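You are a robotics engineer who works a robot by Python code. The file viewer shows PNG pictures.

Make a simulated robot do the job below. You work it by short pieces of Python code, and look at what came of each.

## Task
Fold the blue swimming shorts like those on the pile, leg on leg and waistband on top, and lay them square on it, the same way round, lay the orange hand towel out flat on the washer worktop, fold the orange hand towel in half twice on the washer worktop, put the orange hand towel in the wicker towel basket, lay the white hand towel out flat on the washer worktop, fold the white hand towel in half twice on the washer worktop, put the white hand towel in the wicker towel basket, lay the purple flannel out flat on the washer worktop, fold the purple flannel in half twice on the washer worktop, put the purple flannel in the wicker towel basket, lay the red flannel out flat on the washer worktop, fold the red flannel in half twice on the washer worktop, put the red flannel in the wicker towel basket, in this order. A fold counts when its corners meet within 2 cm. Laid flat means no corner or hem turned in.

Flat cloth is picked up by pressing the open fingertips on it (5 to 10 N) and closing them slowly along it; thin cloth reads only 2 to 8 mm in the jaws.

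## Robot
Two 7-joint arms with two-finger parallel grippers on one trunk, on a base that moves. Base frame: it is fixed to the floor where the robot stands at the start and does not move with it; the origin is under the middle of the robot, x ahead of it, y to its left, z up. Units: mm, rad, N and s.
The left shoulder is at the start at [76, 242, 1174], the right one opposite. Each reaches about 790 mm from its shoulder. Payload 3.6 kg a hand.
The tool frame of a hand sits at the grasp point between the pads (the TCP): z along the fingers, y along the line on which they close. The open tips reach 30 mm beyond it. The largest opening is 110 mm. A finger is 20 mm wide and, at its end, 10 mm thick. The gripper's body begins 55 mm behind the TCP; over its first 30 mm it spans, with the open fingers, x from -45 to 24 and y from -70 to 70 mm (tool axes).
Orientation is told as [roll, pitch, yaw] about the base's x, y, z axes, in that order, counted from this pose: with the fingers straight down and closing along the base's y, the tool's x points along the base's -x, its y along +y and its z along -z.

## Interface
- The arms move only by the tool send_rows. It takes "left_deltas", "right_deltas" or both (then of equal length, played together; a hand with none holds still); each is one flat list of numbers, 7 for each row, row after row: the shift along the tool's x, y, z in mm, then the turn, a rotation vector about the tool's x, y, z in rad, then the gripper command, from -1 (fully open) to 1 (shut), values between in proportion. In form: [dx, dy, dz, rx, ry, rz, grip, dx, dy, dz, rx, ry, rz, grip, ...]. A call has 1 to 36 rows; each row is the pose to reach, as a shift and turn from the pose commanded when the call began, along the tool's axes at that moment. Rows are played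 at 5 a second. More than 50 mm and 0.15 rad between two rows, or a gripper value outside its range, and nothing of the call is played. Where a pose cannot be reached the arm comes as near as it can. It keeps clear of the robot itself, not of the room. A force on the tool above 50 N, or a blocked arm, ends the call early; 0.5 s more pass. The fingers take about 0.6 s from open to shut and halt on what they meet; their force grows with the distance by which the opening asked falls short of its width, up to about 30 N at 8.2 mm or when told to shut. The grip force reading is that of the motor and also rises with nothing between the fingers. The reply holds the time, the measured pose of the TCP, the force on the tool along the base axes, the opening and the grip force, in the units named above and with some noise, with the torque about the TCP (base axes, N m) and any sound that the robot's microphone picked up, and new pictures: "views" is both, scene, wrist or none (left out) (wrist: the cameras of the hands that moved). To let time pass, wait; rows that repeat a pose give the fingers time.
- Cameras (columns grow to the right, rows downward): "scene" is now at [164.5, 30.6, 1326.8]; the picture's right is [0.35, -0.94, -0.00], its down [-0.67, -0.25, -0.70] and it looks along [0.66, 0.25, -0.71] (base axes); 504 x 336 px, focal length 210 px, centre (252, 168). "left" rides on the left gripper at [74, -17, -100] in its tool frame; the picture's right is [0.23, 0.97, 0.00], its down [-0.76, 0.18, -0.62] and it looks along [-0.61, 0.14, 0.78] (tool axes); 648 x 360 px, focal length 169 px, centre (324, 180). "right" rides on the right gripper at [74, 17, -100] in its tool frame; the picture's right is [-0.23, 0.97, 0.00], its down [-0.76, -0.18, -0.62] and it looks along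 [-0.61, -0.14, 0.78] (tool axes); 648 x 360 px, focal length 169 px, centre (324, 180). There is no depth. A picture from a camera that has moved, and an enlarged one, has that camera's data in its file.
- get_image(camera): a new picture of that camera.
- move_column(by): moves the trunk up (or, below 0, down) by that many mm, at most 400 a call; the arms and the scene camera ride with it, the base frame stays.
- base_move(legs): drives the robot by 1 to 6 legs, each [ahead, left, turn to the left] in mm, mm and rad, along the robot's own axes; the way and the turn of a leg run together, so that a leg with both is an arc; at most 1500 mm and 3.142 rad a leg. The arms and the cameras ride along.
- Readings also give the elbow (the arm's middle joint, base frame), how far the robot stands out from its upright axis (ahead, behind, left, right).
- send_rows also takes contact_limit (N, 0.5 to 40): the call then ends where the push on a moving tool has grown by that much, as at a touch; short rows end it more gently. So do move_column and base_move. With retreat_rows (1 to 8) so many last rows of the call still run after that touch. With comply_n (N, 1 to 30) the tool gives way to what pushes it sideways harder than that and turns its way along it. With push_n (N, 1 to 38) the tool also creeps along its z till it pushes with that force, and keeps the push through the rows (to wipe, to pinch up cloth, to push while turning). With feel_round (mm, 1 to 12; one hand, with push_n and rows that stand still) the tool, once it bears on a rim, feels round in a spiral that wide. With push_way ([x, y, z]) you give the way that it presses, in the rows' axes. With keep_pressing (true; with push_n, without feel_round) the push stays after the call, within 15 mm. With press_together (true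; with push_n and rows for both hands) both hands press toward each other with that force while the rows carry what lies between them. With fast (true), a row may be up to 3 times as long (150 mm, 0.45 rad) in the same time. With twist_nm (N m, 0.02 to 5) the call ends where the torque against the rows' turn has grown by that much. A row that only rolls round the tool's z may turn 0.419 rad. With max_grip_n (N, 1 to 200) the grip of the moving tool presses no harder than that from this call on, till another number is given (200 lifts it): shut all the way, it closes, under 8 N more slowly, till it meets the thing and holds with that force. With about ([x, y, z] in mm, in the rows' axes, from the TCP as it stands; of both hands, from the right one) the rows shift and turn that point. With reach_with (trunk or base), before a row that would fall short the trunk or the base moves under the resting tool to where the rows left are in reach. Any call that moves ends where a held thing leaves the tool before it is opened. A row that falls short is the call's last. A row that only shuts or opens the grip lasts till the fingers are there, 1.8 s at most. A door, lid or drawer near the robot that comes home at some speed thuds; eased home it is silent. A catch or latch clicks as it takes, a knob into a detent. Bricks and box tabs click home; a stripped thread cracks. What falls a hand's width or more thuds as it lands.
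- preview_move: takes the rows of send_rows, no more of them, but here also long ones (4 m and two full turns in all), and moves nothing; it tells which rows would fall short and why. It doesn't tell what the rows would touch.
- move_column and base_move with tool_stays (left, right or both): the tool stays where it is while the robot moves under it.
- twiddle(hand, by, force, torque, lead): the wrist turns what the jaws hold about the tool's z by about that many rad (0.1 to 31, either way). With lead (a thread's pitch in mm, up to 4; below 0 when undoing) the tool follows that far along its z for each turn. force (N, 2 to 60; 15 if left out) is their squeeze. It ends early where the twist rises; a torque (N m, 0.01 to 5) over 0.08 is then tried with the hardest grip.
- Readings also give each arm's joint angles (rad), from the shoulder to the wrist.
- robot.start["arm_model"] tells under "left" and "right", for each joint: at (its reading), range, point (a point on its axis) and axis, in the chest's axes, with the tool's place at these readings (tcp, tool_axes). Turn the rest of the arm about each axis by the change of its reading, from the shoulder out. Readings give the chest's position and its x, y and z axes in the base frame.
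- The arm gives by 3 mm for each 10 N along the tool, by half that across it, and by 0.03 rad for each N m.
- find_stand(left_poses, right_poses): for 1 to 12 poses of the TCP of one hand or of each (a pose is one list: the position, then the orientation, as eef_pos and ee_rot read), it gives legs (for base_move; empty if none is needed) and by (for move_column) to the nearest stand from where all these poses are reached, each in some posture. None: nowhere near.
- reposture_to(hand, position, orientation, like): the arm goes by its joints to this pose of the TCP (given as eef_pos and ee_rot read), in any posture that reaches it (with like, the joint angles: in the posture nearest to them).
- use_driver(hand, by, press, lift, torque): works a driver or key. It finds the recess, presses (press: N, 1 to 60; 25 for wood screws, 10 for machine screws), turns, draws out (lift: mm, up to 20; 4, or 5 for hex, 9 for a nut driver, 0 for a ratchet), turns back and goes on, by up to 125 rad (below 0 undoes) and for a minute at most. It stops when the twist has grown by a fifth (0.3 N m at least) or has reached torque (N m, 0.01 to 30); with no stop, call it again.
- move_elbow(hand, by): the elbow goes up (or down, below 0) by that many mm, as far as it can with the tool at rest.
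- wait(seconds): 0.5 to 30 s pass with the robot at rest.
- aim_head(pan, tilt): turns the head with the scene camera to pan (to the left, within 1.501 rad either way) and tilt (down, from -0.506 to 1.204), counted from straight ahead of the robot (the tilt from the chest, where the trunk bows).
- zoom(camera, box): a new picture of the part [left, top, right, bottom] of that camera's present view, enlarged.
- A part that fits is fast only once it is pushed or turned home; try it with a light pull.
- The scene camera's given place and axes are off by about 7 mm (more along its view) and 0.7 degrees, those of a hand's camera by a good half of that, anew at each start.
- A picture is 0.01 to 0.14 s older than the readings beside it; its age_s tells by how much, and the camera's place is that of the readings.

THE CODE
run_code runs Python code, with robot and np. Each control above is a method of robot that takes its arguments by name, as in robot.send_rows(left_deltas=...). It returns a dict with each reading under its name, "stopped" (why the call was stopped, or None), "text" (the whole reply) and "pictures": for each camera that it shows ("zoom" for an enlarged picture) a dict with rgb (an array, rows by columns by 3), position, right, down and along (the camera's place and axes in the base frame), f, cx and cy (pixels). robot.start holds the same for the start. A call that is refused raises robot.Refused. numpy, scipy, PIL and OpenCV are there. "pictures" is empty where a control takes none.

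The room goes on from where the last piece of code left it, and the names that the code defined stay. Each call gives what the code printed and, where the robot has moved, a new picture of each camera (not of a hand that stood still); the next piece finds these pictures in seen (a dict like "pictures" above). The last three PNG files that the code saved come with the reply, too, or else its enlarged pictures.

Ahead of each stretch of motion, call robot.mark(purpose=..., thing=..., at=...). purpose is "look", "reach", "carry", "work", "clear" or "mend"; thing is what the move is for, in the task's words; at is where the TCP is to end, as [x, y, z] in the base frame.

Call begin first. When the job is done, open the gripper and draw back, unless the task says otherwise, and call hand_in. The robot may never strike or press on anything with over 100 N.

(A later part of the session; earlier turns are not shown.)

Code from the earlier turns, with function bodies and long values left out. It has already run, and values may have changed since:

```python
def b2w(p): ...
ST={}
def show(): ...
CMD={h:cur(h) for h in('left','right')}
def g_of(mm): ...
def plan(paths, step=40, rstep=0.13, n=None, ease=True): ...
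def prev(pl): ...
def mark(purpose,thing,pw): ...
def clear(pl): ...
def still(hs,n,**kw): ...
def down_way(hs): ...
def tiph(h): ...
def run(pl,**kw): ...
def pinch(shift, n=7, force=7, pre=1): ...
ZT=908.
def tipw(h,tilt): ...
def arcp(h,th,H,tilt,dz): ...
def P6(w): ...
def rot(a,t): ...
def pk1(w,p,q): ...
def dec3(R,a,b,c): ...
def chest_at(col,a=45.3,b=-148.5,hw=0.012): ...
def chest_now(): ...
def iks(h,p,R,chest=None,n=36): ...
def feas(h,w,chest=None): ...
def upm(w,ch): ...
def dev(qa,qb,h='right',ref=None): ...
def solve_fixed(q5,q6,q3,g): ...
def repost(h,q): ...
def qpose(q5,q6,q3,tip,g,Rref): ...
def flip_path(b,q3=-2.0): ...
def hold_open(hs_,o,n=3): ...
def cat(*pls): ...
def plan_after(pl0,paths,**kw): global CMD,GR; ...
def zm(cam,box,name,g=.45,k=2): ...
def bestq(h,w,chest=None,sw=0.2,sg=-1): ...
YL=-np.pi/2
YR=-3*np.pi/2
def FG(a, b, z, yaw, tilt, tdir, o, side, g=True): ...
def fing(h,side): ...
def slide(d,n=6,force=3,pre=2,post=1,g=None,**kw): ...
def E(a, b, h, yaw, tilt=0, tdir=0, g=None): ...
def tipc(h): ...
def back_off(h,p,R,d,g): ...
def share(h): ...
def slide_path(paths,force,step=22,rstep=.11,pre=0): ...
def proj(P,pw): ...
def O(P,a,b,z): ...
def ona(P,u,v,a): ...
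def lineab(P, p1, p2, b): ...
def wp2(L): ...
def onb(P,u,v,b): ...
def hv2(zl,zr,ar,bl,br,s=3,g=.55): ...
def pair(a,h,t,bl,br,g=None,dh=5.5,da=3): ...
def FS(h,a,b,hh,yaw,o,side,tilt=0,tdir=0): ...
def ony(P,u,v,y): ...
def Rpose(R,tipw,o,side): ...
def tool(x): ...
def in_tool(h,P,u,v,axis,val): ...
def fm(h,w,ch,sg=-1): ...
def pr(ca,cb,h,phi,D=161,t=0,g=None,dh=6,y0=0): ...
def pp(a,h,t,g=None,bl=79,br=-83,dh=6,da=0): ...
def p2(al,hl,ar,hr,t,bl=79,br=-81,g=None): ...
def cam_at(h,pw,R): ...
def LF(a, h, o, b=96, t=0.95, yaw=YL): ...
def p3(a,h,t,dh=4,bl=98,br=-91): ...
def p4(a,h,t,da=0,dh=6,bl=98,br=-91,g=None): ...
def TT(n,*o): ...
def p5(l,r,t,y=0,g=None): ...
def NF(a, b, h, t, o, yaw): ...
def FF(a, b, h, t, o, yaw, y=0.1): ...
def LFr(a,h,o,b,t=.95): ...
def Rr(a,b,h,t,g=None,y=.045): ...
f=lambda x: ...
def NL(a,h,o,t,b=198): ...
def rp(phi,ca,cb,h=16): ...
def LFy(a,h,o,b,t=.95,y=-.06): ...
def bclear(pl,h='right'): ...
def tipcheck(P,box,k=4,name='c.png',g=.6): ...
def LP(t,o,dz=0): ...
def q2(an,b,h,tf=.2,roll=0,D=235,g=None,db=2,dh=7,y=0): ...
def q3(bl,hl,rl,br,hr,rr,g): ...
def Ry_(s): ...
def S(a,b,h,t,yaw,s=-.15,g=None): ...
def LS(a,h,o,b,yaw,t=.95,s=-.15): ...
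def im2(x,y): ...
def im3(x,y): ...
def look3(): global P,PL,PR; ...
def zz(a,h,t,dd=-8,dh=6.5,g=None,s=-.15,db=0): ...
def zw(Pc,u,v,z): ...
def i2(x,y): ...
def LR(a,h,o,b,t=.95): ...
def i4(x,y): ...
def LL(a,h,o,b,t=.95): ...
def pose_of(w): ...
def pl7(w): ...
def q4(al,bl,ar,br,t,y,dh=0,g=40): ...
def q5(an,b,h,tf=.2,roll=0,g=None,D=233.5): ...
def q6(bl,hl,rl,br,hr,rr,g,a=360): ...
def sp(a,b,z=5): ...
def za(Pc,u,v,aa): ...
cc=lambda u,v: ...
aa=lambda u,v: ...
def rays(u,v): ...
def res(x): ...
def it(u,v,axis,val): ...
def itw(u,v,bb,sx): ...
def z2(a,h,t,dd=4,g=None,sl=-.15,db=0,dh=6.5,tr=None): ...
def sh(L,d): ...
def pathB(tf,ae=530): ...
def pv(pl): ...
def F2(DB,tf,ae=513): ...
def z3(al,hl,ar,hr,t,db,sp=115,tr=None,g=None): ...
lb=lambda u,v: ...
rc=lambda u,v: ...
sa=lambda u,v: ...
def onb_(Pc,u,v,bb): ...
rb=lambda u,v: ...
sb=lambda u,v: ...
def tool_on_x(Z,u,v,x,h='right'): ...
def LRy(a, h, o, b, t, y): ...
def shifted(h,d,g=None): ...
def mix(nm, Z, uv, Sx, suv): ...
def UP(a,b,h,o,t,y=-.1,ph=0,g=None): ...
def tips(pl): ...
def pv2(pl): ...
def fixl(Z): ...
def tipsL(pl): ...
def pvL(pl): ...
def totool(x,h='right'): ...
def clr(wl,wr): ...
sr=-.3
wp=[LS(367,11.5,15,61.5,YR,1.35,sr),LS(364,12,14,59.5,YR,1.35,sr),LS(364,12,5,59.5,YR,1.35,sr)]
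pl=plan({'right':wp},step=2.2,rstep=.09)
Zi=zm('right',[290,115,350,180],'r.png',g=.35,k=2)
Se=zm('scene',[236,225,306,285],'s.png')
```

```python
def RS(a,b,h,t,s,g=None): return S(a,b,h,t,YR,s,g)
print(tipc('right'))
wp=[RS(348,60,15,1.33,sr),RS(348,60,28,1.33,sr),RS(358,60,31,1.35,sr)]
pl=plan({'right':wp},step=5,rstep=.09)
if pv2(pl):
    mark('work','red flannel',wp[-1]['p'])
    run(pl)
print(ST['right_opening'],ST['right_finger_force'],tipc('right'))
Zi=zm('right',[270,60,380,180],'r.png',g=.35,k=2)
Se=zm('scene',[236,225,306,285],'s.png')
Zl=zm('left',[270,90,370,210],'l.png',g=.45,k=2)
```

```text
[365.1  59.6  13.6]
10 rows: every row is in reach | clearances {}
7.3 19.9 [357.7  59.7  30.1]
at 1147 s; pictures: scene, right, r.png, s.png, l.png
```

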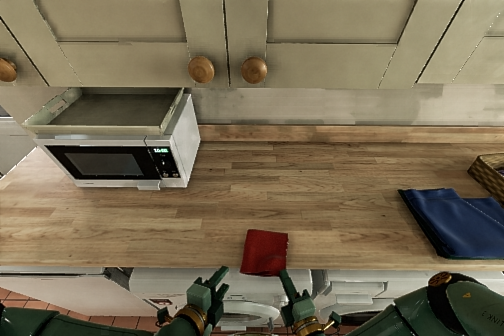

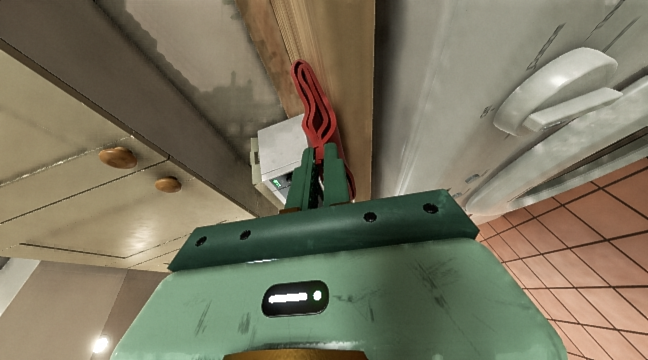

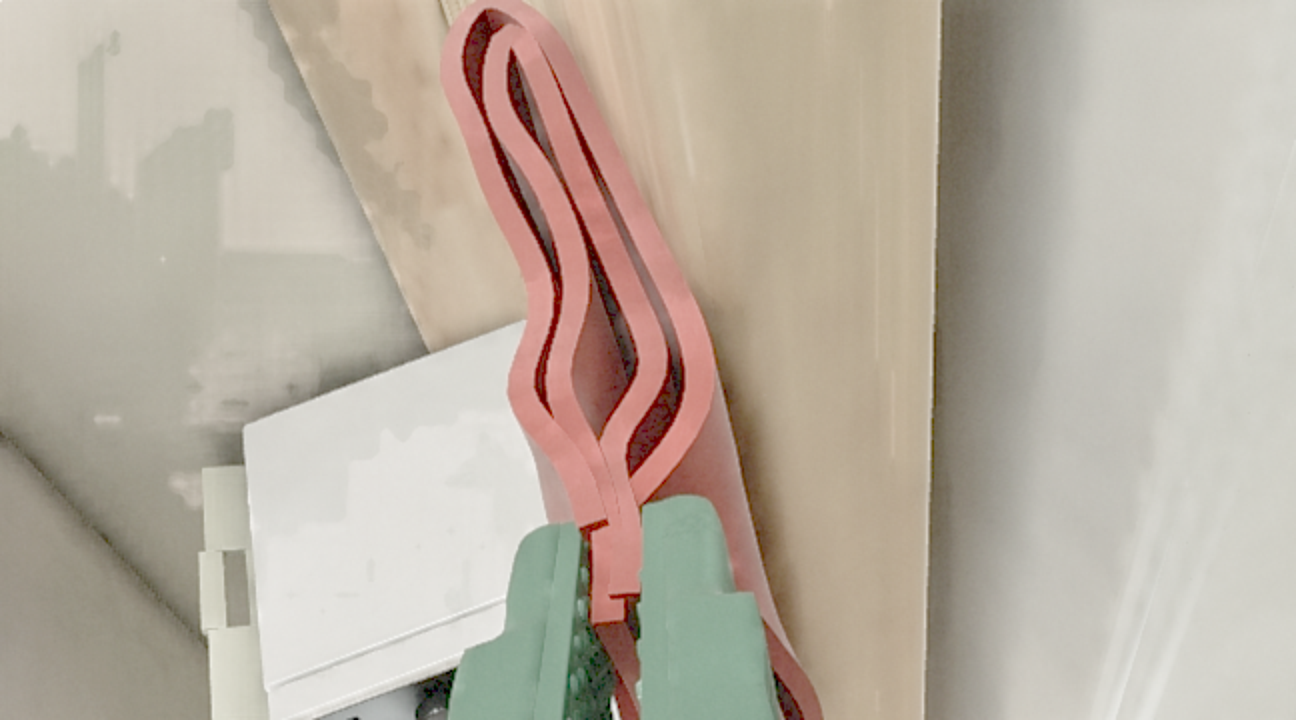

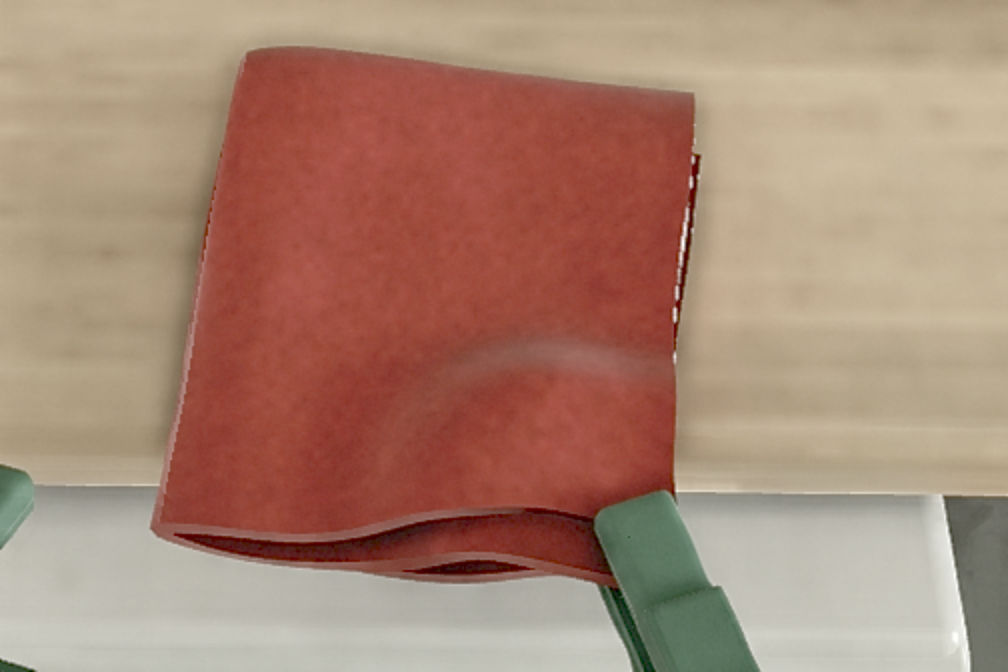

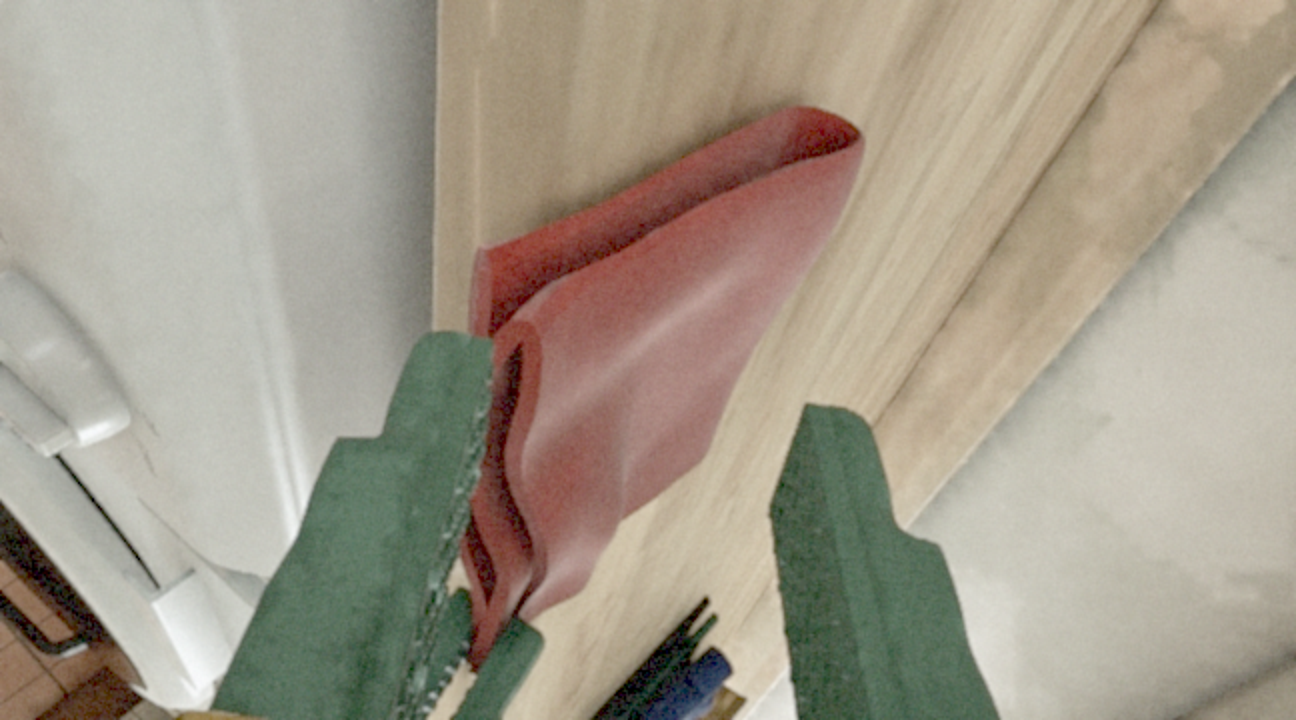

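```python
wp=[RS(350,60,31,1.35,sr),RS(348,60,31,1.35,sr,13)]
pl=plan({'right':wp},step=4,rstep=.09)
pl['right']+=[pl['right'][-1]]
if pv2(pl):
    mark('mend','red flannel',wp[-1]['p'])
    run(pl)
print(ST['right_opening'],ST['right_finger_force'],tipc('right'))
Zi=zm('right',[270,60,380,180],'r.png',g=.35,k=2)
Se=zm('scene',[236,225,306,285],'s.png')
```

```text
5 rows: every row is in reach | clearances {}
11.2 1.5 [347.6  60.1  29.7]
at 1148 s; pictures: scene, right, r.png, s.png
```

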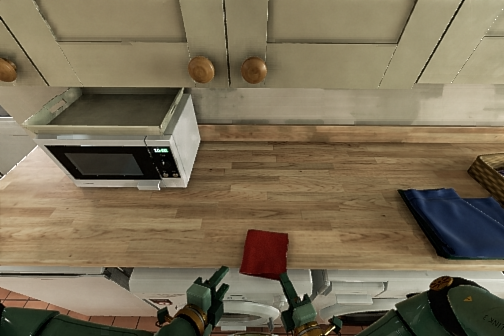

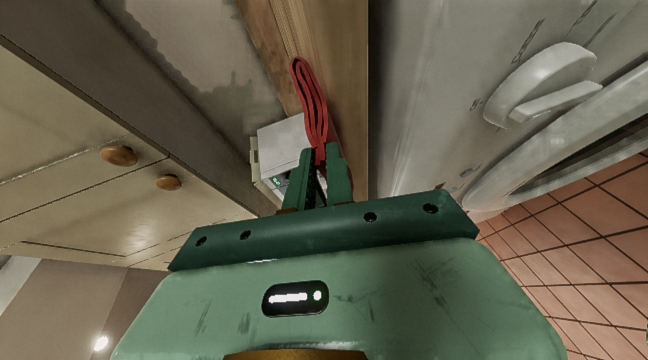

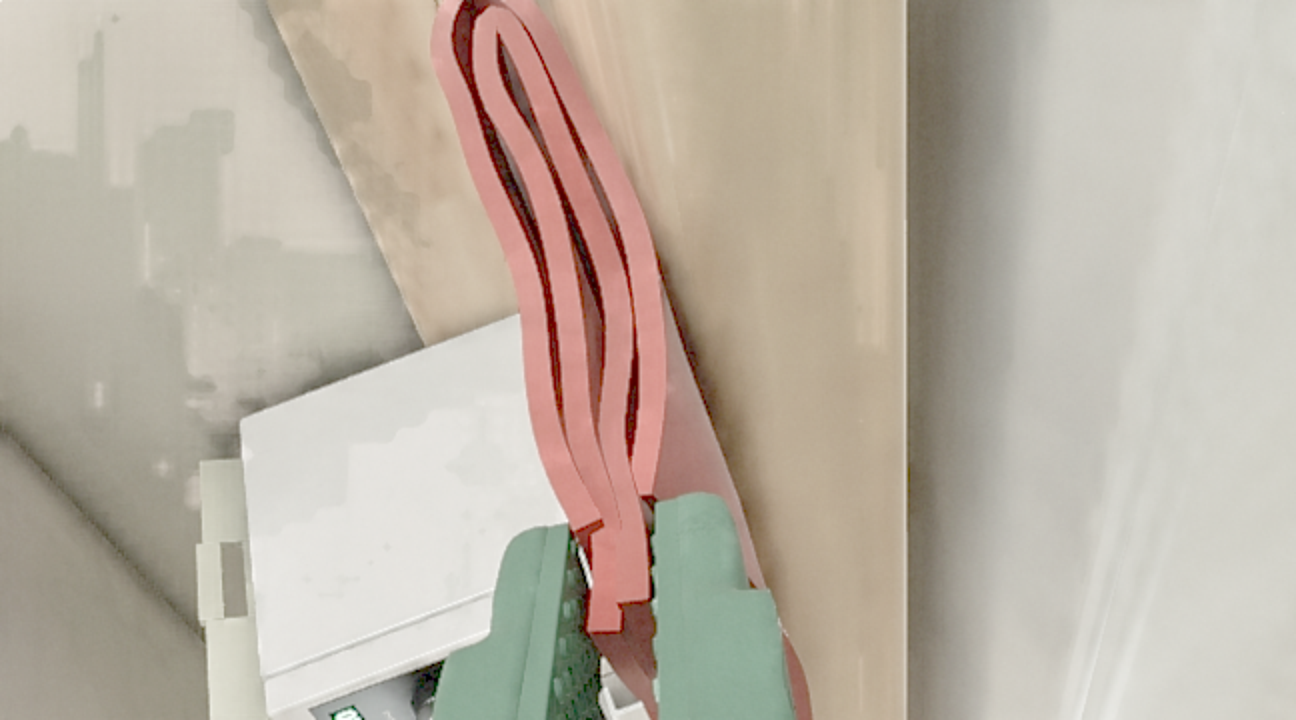

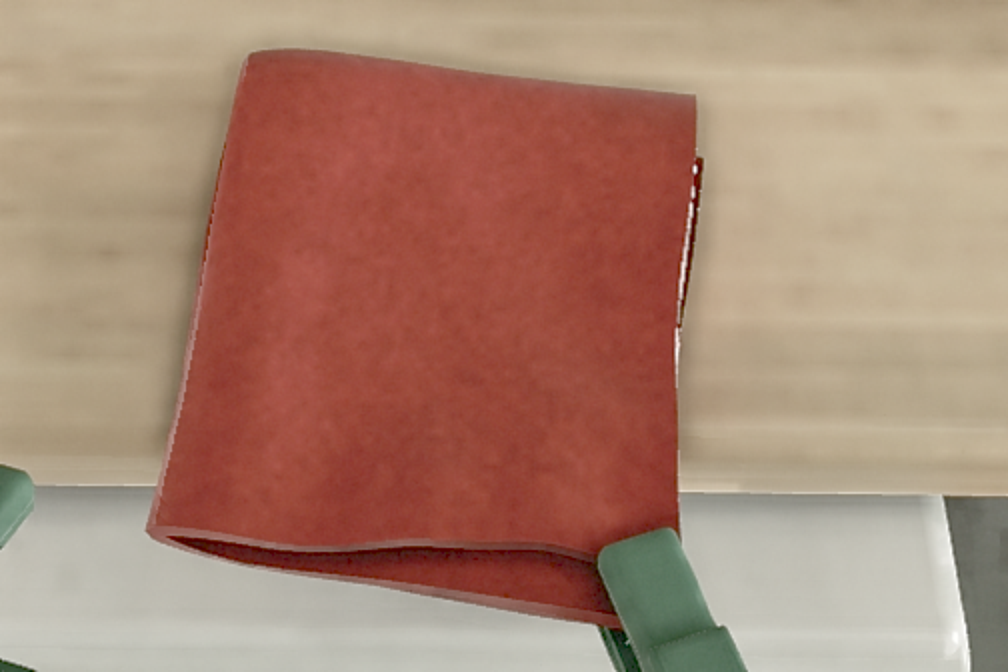

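```python
print(fing('right',1)-[0,0,ZT])
wp=[LS(347,18,20,60,YR,1.35,sr),LS(346.5,11,24,60,YR,1.35,sr),LS(339,10,24,58.5,YR,1.35,sr)]
pl=plan({'right':wp},step=4,rstep=.09)
tips(pl)
if pv2(pl):
    run(pl)
print(ST['right_opening'],ST['right_finger_force'],tipc('right'))
Zi=zm('right',[270,60,380,180],'r.png',g=.35,k=2)
Se=zm('scene',[236,225,306,285],'s.png')
```

```text
[346.4  60.1  24.2]
low [347.  60.  21.] up [351.  60.  37.] 17
low [347.  60.  15.] up [352.  60.  36.] 22
low [346.  60.  11.] up [352.  60.  34.] 24
low [344.  60.  10.] up [349.  60.  34.] 24
low [341.  59.  10.] up [346.  59.  33.] 24
low [339.  58.  10.] up [344.  59.  33.] 24
6 rows: every row is in reach | clearances {}
24.2 0.0 [341.2  59.   20.3]
at 1150 s; pictures: scene, right, r.png, s.png
```

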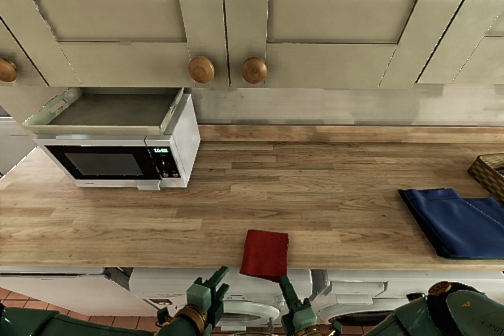

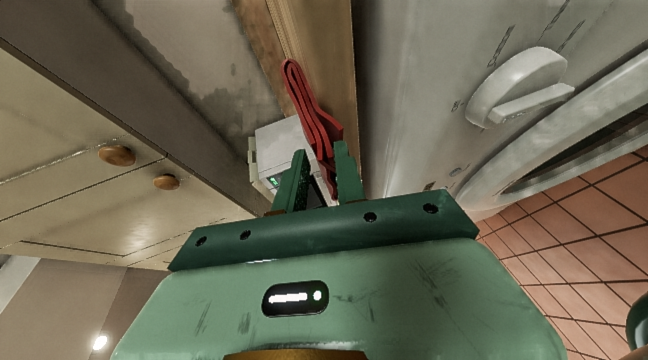

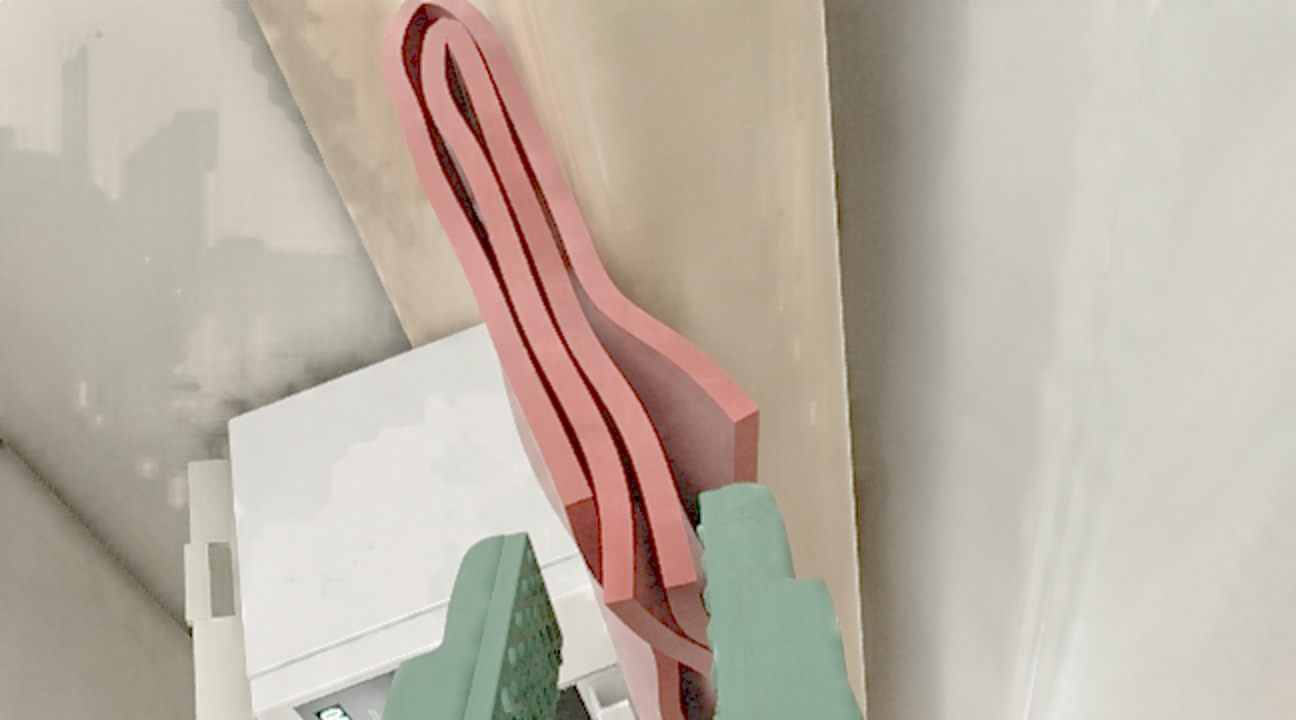

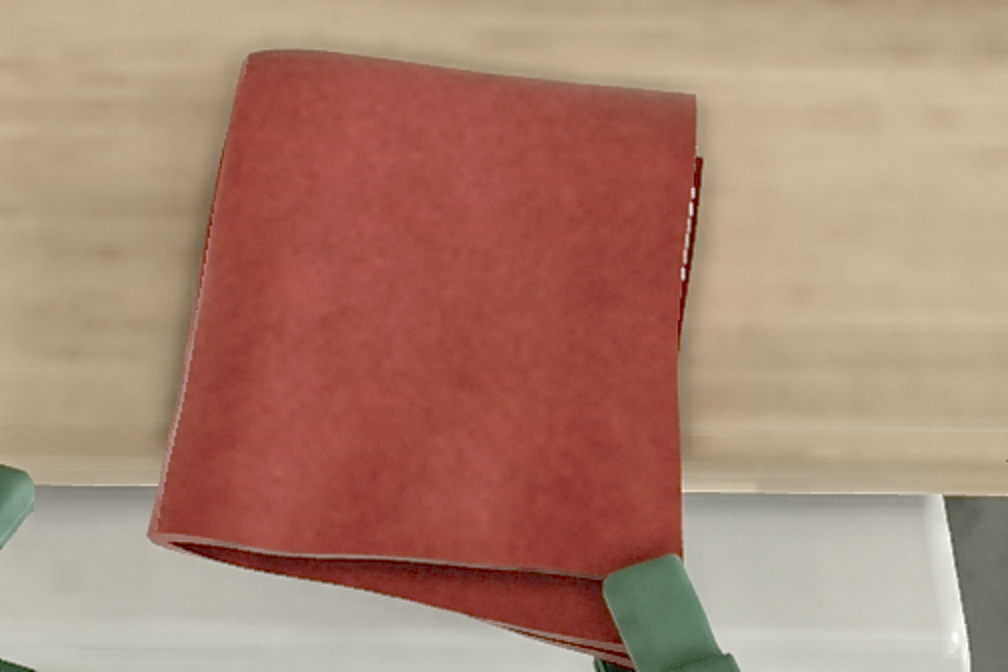

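```python
for n,uv in dict(OU=(580,503),IU=(619,601),T=(680,586),B=(747,417)).items(): print(n,[tool_on_x(Zi,*uv,x) for x in (6,8,10,12)],onb_(Zi,*uv,48))
wp=[LS(339,11,13,58.5,YR,1.35,sr),LS(339,12,5,58.5,YR,1.35,sr)]
wp[-1]['g']=g_of(0)
pl=plan({'right':wp},step=2.2,rstep=.09)
pl['right']+=[pl['right'][-1]]
if pv2(pl):
    run(pl)
print(ST['right_opening'],ST['right_finger_force'],tipc('right'))
if ST['right_opening']>2:
    wp=[RS(342,58.5,21,1.35,sr),RS(350,59,24,1.35,sr)]
    pl=plan({'right':wp},step=4,rstep=.09)
    if pv2(pl):
        mark('work','red flannel',wp[-1]['p']);run(pl)
print(ST['right_opening'],ST['right_finger_force'],tipc('right'))
Zi=zm('right',[270,60,380,180],'r.png',g=.35,k=2)
Se=zm('scene',[236,225,306,285],'s.png')
Zl=zm('left',[270,90,370,210],'l.png',g=.45,k=2)
```

```text
OU [array([ 6. , -8.6, 46.7]), array([ 8. , -7.8, 42.4]), array([10. , -7.1, 38.2]), array([12. , -6.3, 33.9])] [349.   48.   24.8]
IU [array([ 6. , -1.7, 15.2]), array([ 8. , -1.2, 11.9]), array([10. , -0.6,  8.6]), array([12. , -0.1,  5.2])] [328.7  48.   24.7]
T [array([ 6. ,  6.5, 15.9]), array([ 8. ,  6.8, 12.6]), array([10. ,  7.1,  9.2]), array([12. ,  7.4,  5.8])] [327.3  48.   16.6]
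B [array([ 6. , 19.5, 65.5]), array([ 8. , 19.4, 60.7]), array([10. , 19.4, 55.9]), array([12. , 19.3, 51.1])] [353.3  48.   -2.2]
6 rows: every row is in reach | clearances {}
6.3 12.6 [339.8  58.6  13.9]
6 rows: every row is in reach | clearances {}
6.3 12.3 [350.4  59.3  22.3]
at 1158 s; pictures: scene, right, r.png, s.png, l.png
```

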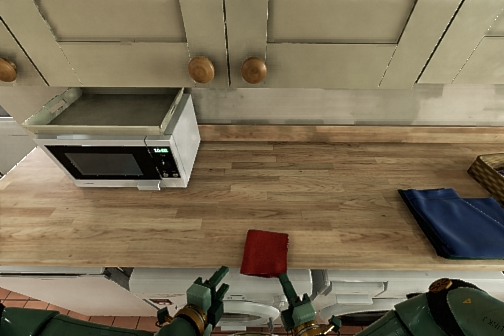

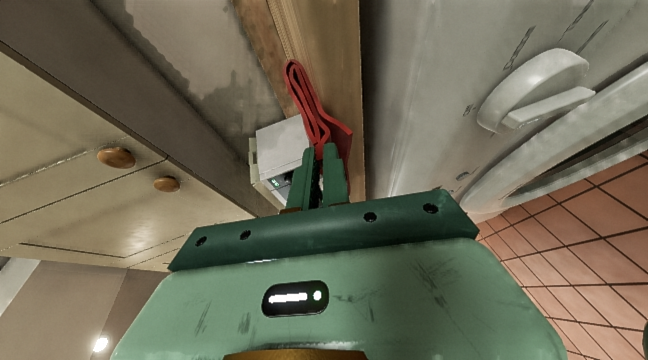

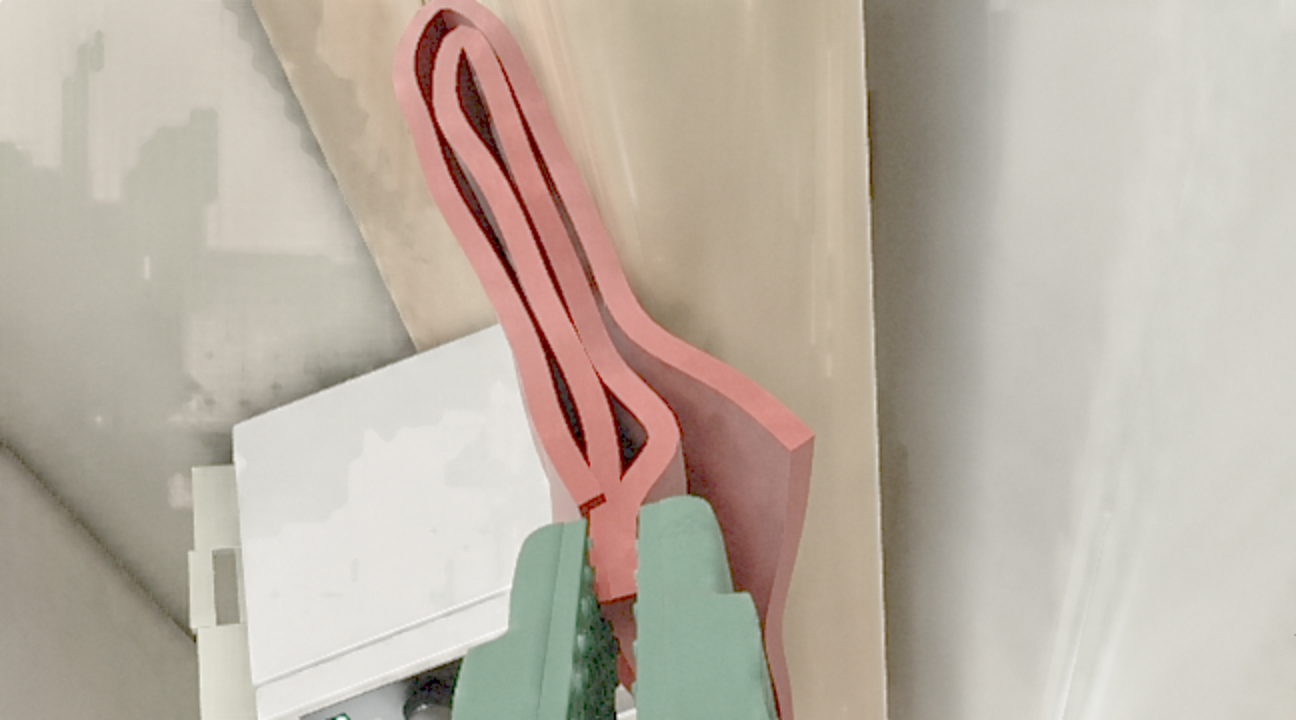

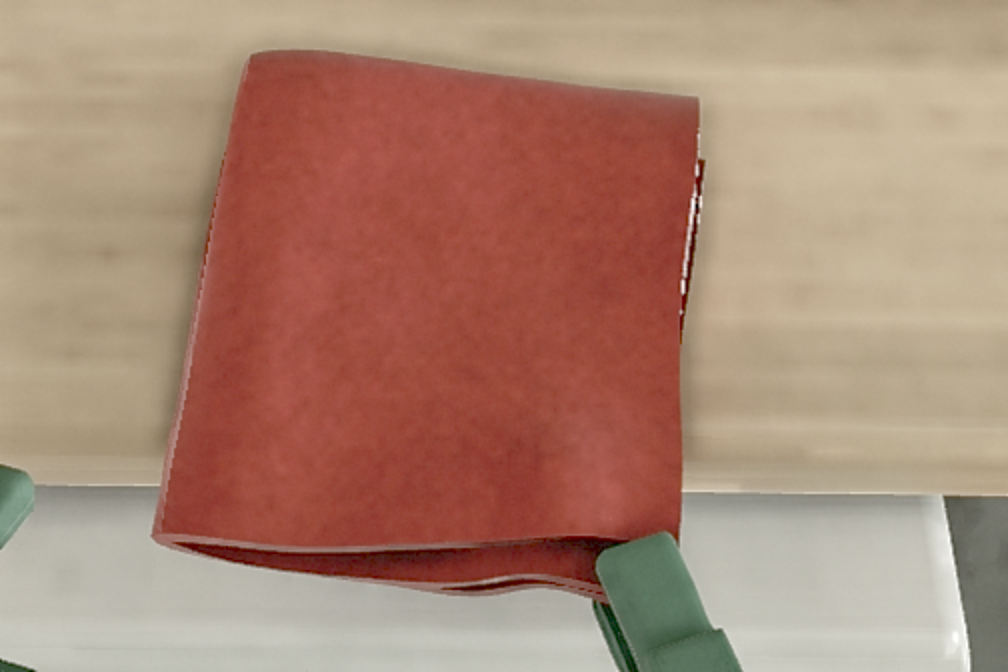

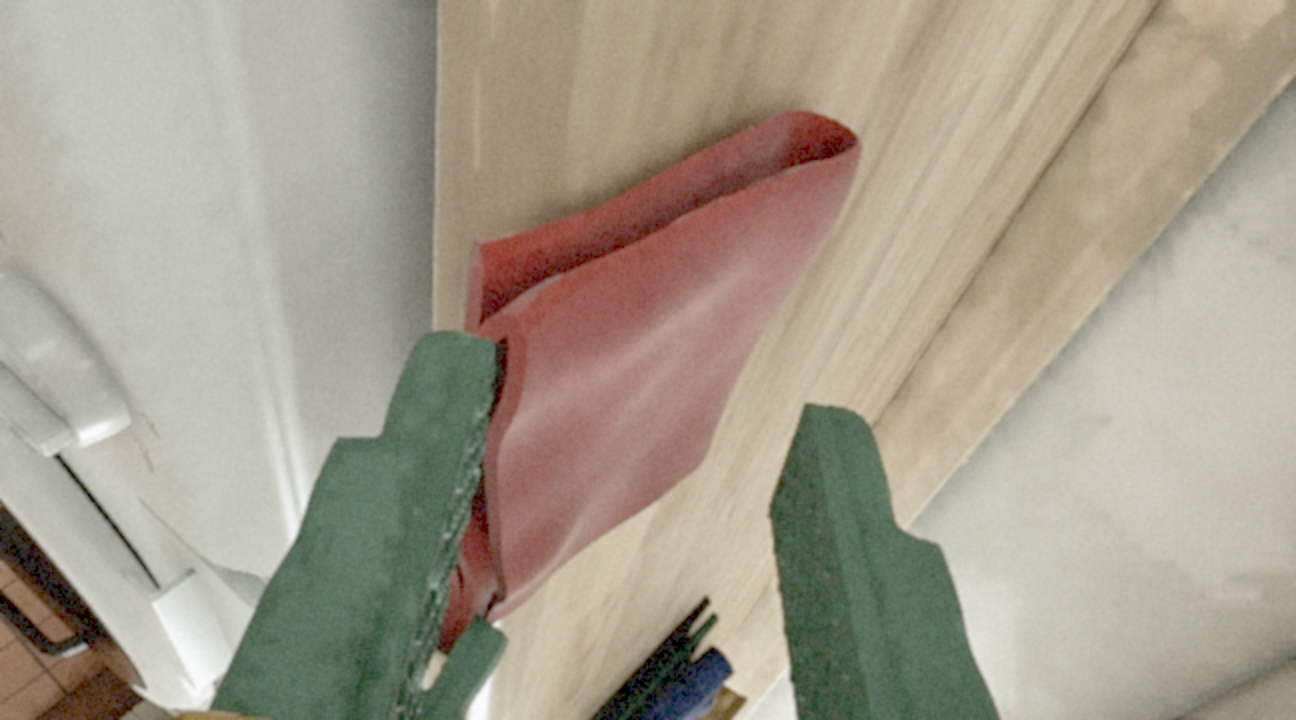

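```python
sl=-.5
print(tipc('left'))
wp=[S(318,190,45,1.1,YL,-.45,50),LS(322,135,-8*0+0,56,0,YL,1.3,sl)]
def LL(a,h,o,b,t=1.33,s=sl): return LS(a,h,o,b,YL,t,s)
wp=[S(320,190,48,1.1,YL,-.45,52),LL(326,-8,62,145,1.26),LL(340,-20,66,119,1.3),LL(358,-22,66,109,1.3),LL(377,-19,64,99,1.3)]
pl=plan({'left':wp},step=16,rstep=.09)
tipsL(pl)
if pvL(pl):
    mark('reach','red flannel',LL(372,12,10,99)['p']);run(pl)
Zl=zm('left',[270,90,390,210],'l.png',g=.4,k=2)
Zi=zm('right',[290,90,400,210],'r.png',g=.35,k=2)
Se=zm('scene',[236,235,306,290],'s.png')
```

```text
[330.8 221.6  61.6]
Traceback (most recent call last):
  File "code575", line 3, in <module>
    wp=[S(318,190,45,1.1,YL,-.45,50),LS(322,135,-8*0+0,56,0,YL,1.3,sl)]
                                     ~~^^^^^^^^^^^^^^^^^^^^^^^^^^^^^^^
TypeError: LS() takes from 5 to 7 positional arguments but 8 were given
at 1158 s; pictures: none, as the robot has not moved
```

```python
def LL(a,h,o,b,t=1.33,s=sl): return LS(a,h,o,b,YL,t,s)
wp=[S(322,190,48,1.1,YL,-.45,52),LL(326,-8,62,145,1.26),LL(340,-20,66,119,1.3),LL(358,-22,66,109,1.3),LL(377,-19,64,99,1.3)]
pl=plan({'left':wp},step=16,rstep=.09)
tipsL(pl)
ok=pvL(pl)
print(min(clr(dict(p=b2w(p),R=R),dict(p=b2w(CMD['right'][0]),R=CMD['right'][1])) for p,R,g in pl['left']))
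```

```text
low [316. 214.  40.] up [341. 214.  78.] 45
low [312. 200.  32.] up [337. 200.  74.] 49
low [310. 188.  23.] up [333. 188.  70.] 53
low [311. 175.  13.] up [334. 175.  64.] 55
low [317. 162.   4.] up [338. 162.  58.] 58
low [324. 149.  -5.] up [343. 149.  52.] 61
low [330. 136. -13.] up [348. 136.  48.] 63
low [337. 122. -19.] up [355. 122.  44.] 65
low [348. 114. -21.] up [366. 114.  42.] 66
low [362. 107. -22.] up [380. 107.  41.] 66
low [372. 102. -20.] up [389. 102.  42.] 65
low [377.  99. -19.] up [394.  99.  43.] 64
12 rows: every row is in reach | clearances {'hands': 25}
25.1
at 1158 s; pictures: scene
```

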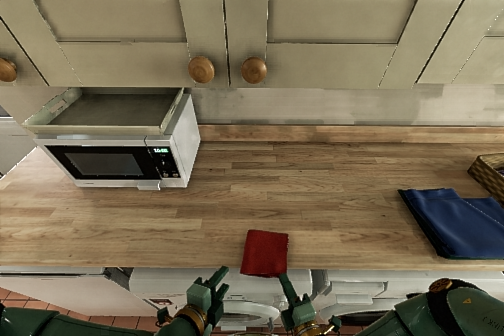

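```python
wp=[LL(319,17,54,183,1.1,-.45),LL(326,-9,62,142,1.26),LL(340,-20,66,113,1.3),LL(358,-22,66,102,1.3),LL(377,-19,64,92,1.3)]
pl=plan({'left':wp},step=18,rstep=.09)
if pvL(pl):
    mark('reach','red flannel',LL(372,12,10,92)['p']);run(pl)
show()
Zl=zm('left',[270,90,390,210],'l.png',g=.4,k=2)
Zi=zm('right',[290,90,400,210],'r.png',g=.35,k=2)
Se=zm('scene',[236,235,306,290],'s.png')
```

```text
11 rows: every row is in reach | clearances {'hands': 19}
t 1160.2 stopped None base [4.69850e+01 1.49909e+02 1.00000e-03] chest [  55.  150. 1426.] pitch 0.018 travel [-539.0, 224.0]
left [359.2 105.8 926.2] z [ 0.85 -0.48 -0.24] y [0.27 0.   0.96] F [ 0.2 -0.1  0.1] open 65.8 gf 0.1 elb [ 201.  431. 1141.] q [0.459, 0.215, -1.852, 1.323, -0.81, -1.253, 0.967]
right [322.3  50.3 936.5] z [ 0.93  0.29 -0.21] y [-0.22  0.01 -0.98] F [ 0.9 -0.1  0.1] open 6.3 gf 12.1 elb [ 223. -204. 1173.] q [0.606, 0.442, -2.217, 1.59, -0.456, -1.855, 1.312]
at 1160 s; pictures: scene, left, l.png, r.png, s.png
```

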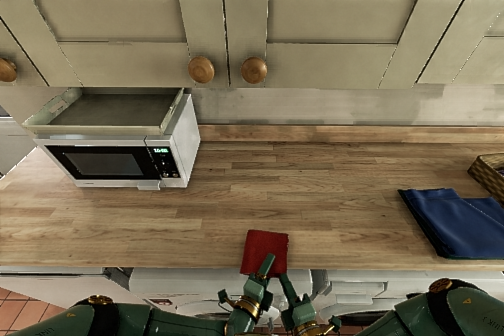

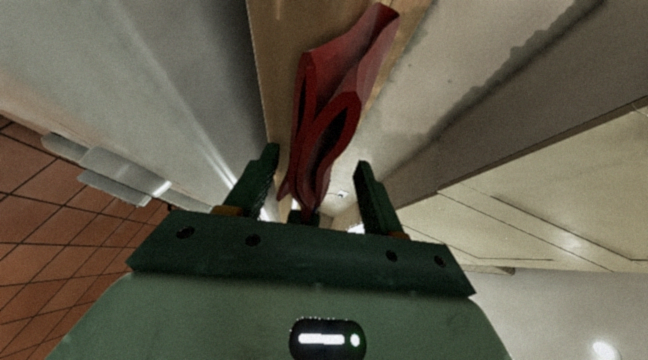

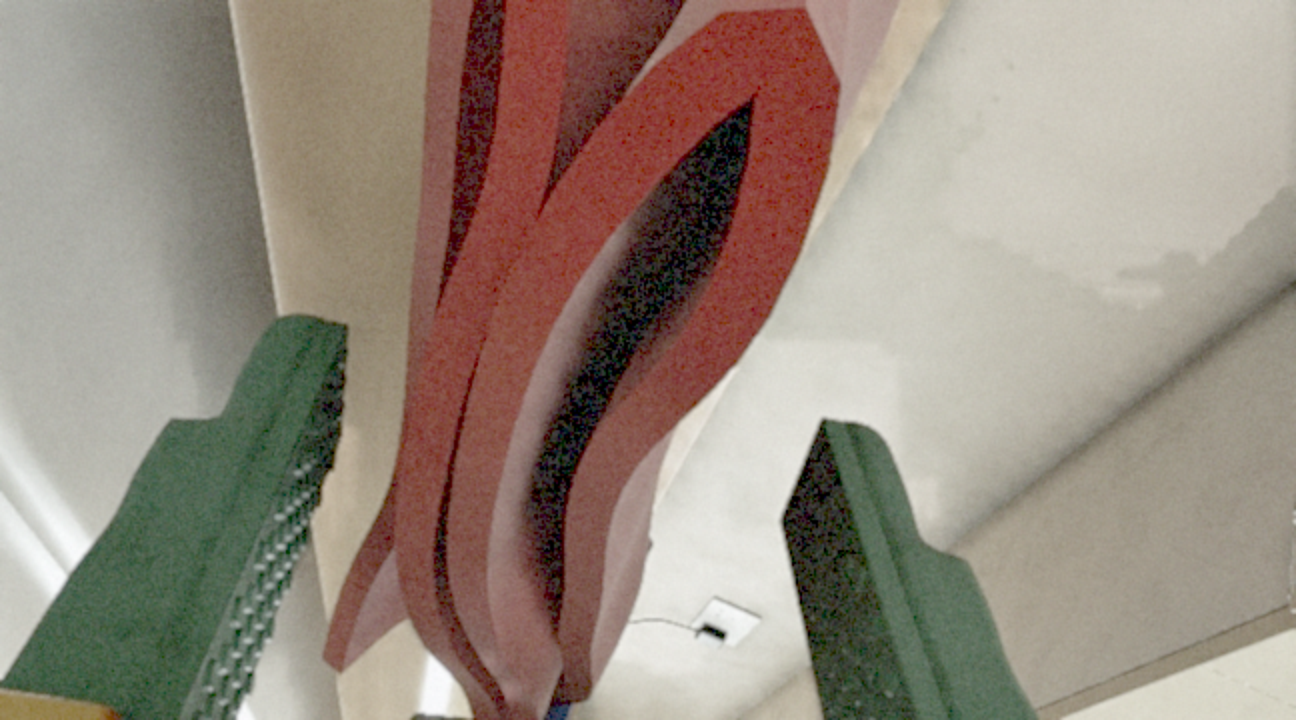

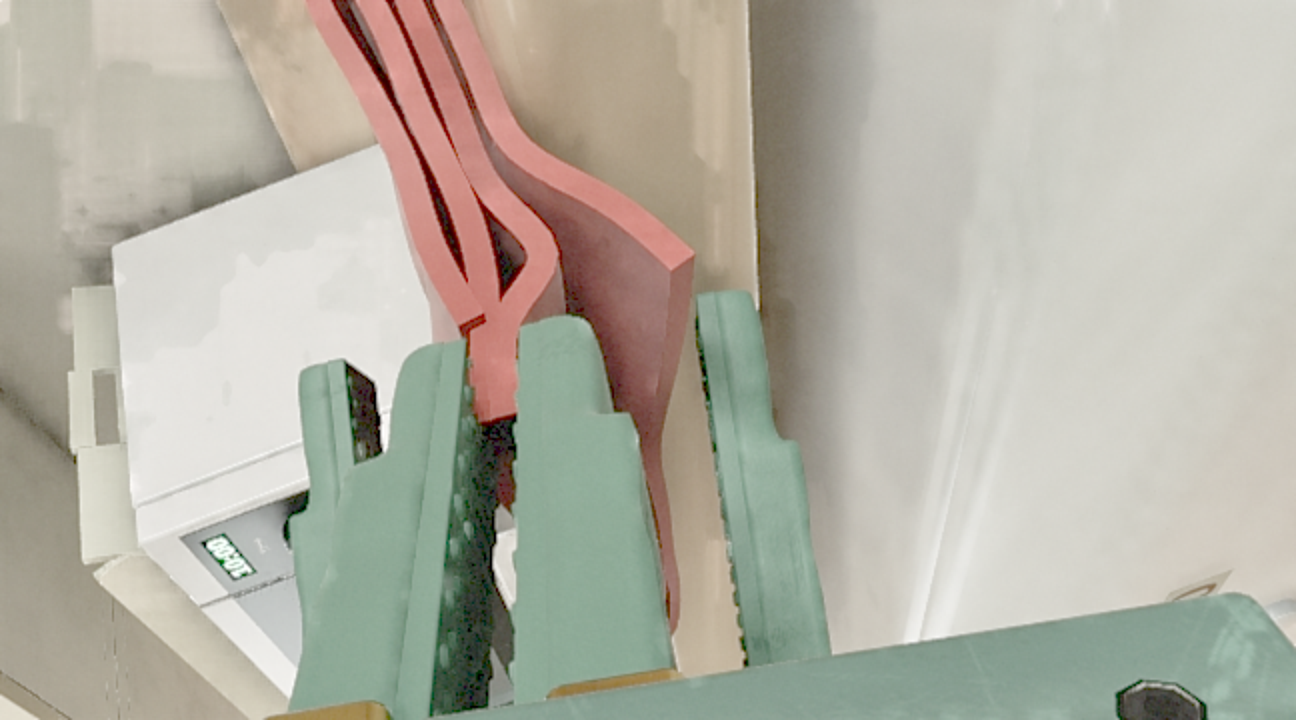

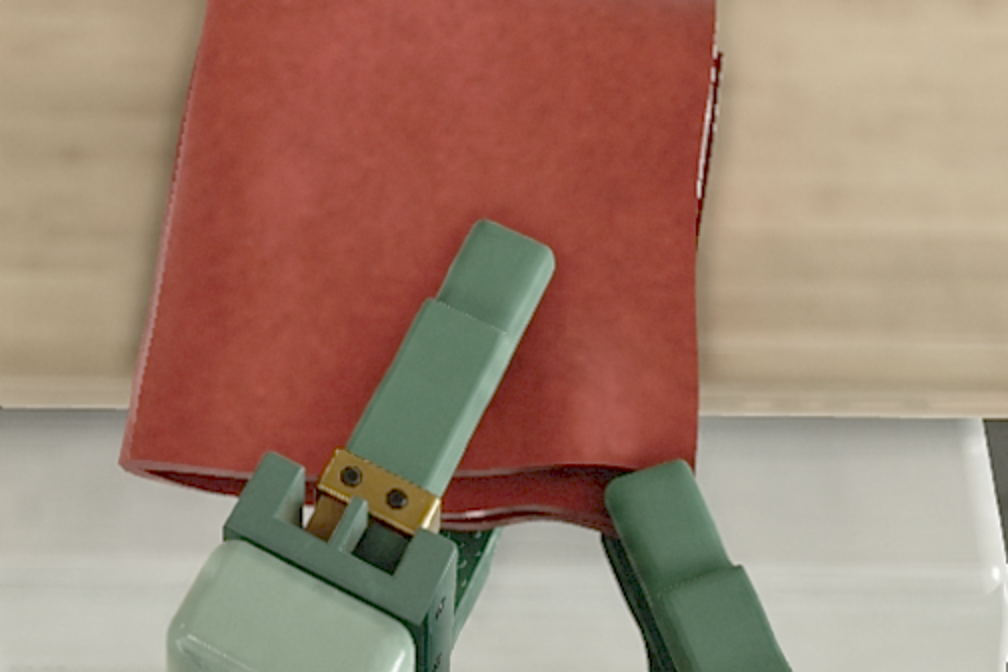

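```python
wp=[LL(377,-8,54,92,1.33),LL(375,1,45,92,1.36),LL(371.5,8,37,92,1.38),LL(370.5,10,24,92,1.38),LL(370.5,10.5,10,92,1.38)]
wp[-1]['g']=g_of(0)
pl=plan({'left':wp},step=4,rstep=.09)
pl['left']+=[pl['left'][-1]]*2
tipsL(pl)
if pvL(pl):
    run(pl)
show()
Zl=zm('left',[270,90,390,210],'l.png',g=.4,k=2)
Zi=zm('right',[280,80,380,200],'r.png',g=.35,k=2)
Se=zm('scene',[236,235,306,290],'s.png')
```

```text
low [377.  92. -15.] up [393.  92.  43.] 60
low [377.  92.  -8.] up [390.  92.  44.] 54
low [376.  92.  -2.] up [386.  92.  45.] 48
low [374.  92.   4.] up [382.  92.  45.] 42
low [371.  92.   8.] up [378.  92.  44.] 37
low [371.  92.  10.] up [376.  92.  36.] 27
low [371.  92.  12.] up [373.  92.  26.] 14
low [371.  92.  14.] up [372.  92.  19.] 5
low [371.  92.  15.] up [371.  92.  15.] 0
low [371.  92.  15.] up [371.  92.  15.] 0
low [371.  92.  15.] up [371.  92.  15.] 0
11 rows: every row is in reach | clearances {'hands': 12}
t 1162.8 stopped None base [4.69850e+01 1.49909e+02 1.00000e-03] chest [  55.  150. 1426.] pitch 0.017 travel [-539.0, 224.0]
left [345.3 106.3 927.9] z [ 0.86 -0.48 -0.17] y [ 0.19 -0.    0.98] F [0.8 0.4 0.4] open 10.0 gf 28.7 elb [ 188.  426. 1135.] q [0.415, 0.201, -1.855, 1.283, -0.894, -1.325, 1.004]
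right [322.3  50.  937.1] z [ 0.93  0.29 -0.21] y [-0.22  0.   -0.98] F [ 0.6 -0.6  0.1] open 6.3 gf 12.2 elb [ 224. -205. 1173.] q [0.607, 0.443, -2.217, 1.595, -0.456, -1.855, 1.311]
at 1163 s; pictures: scene, left, l.png, r.png, s.png
```

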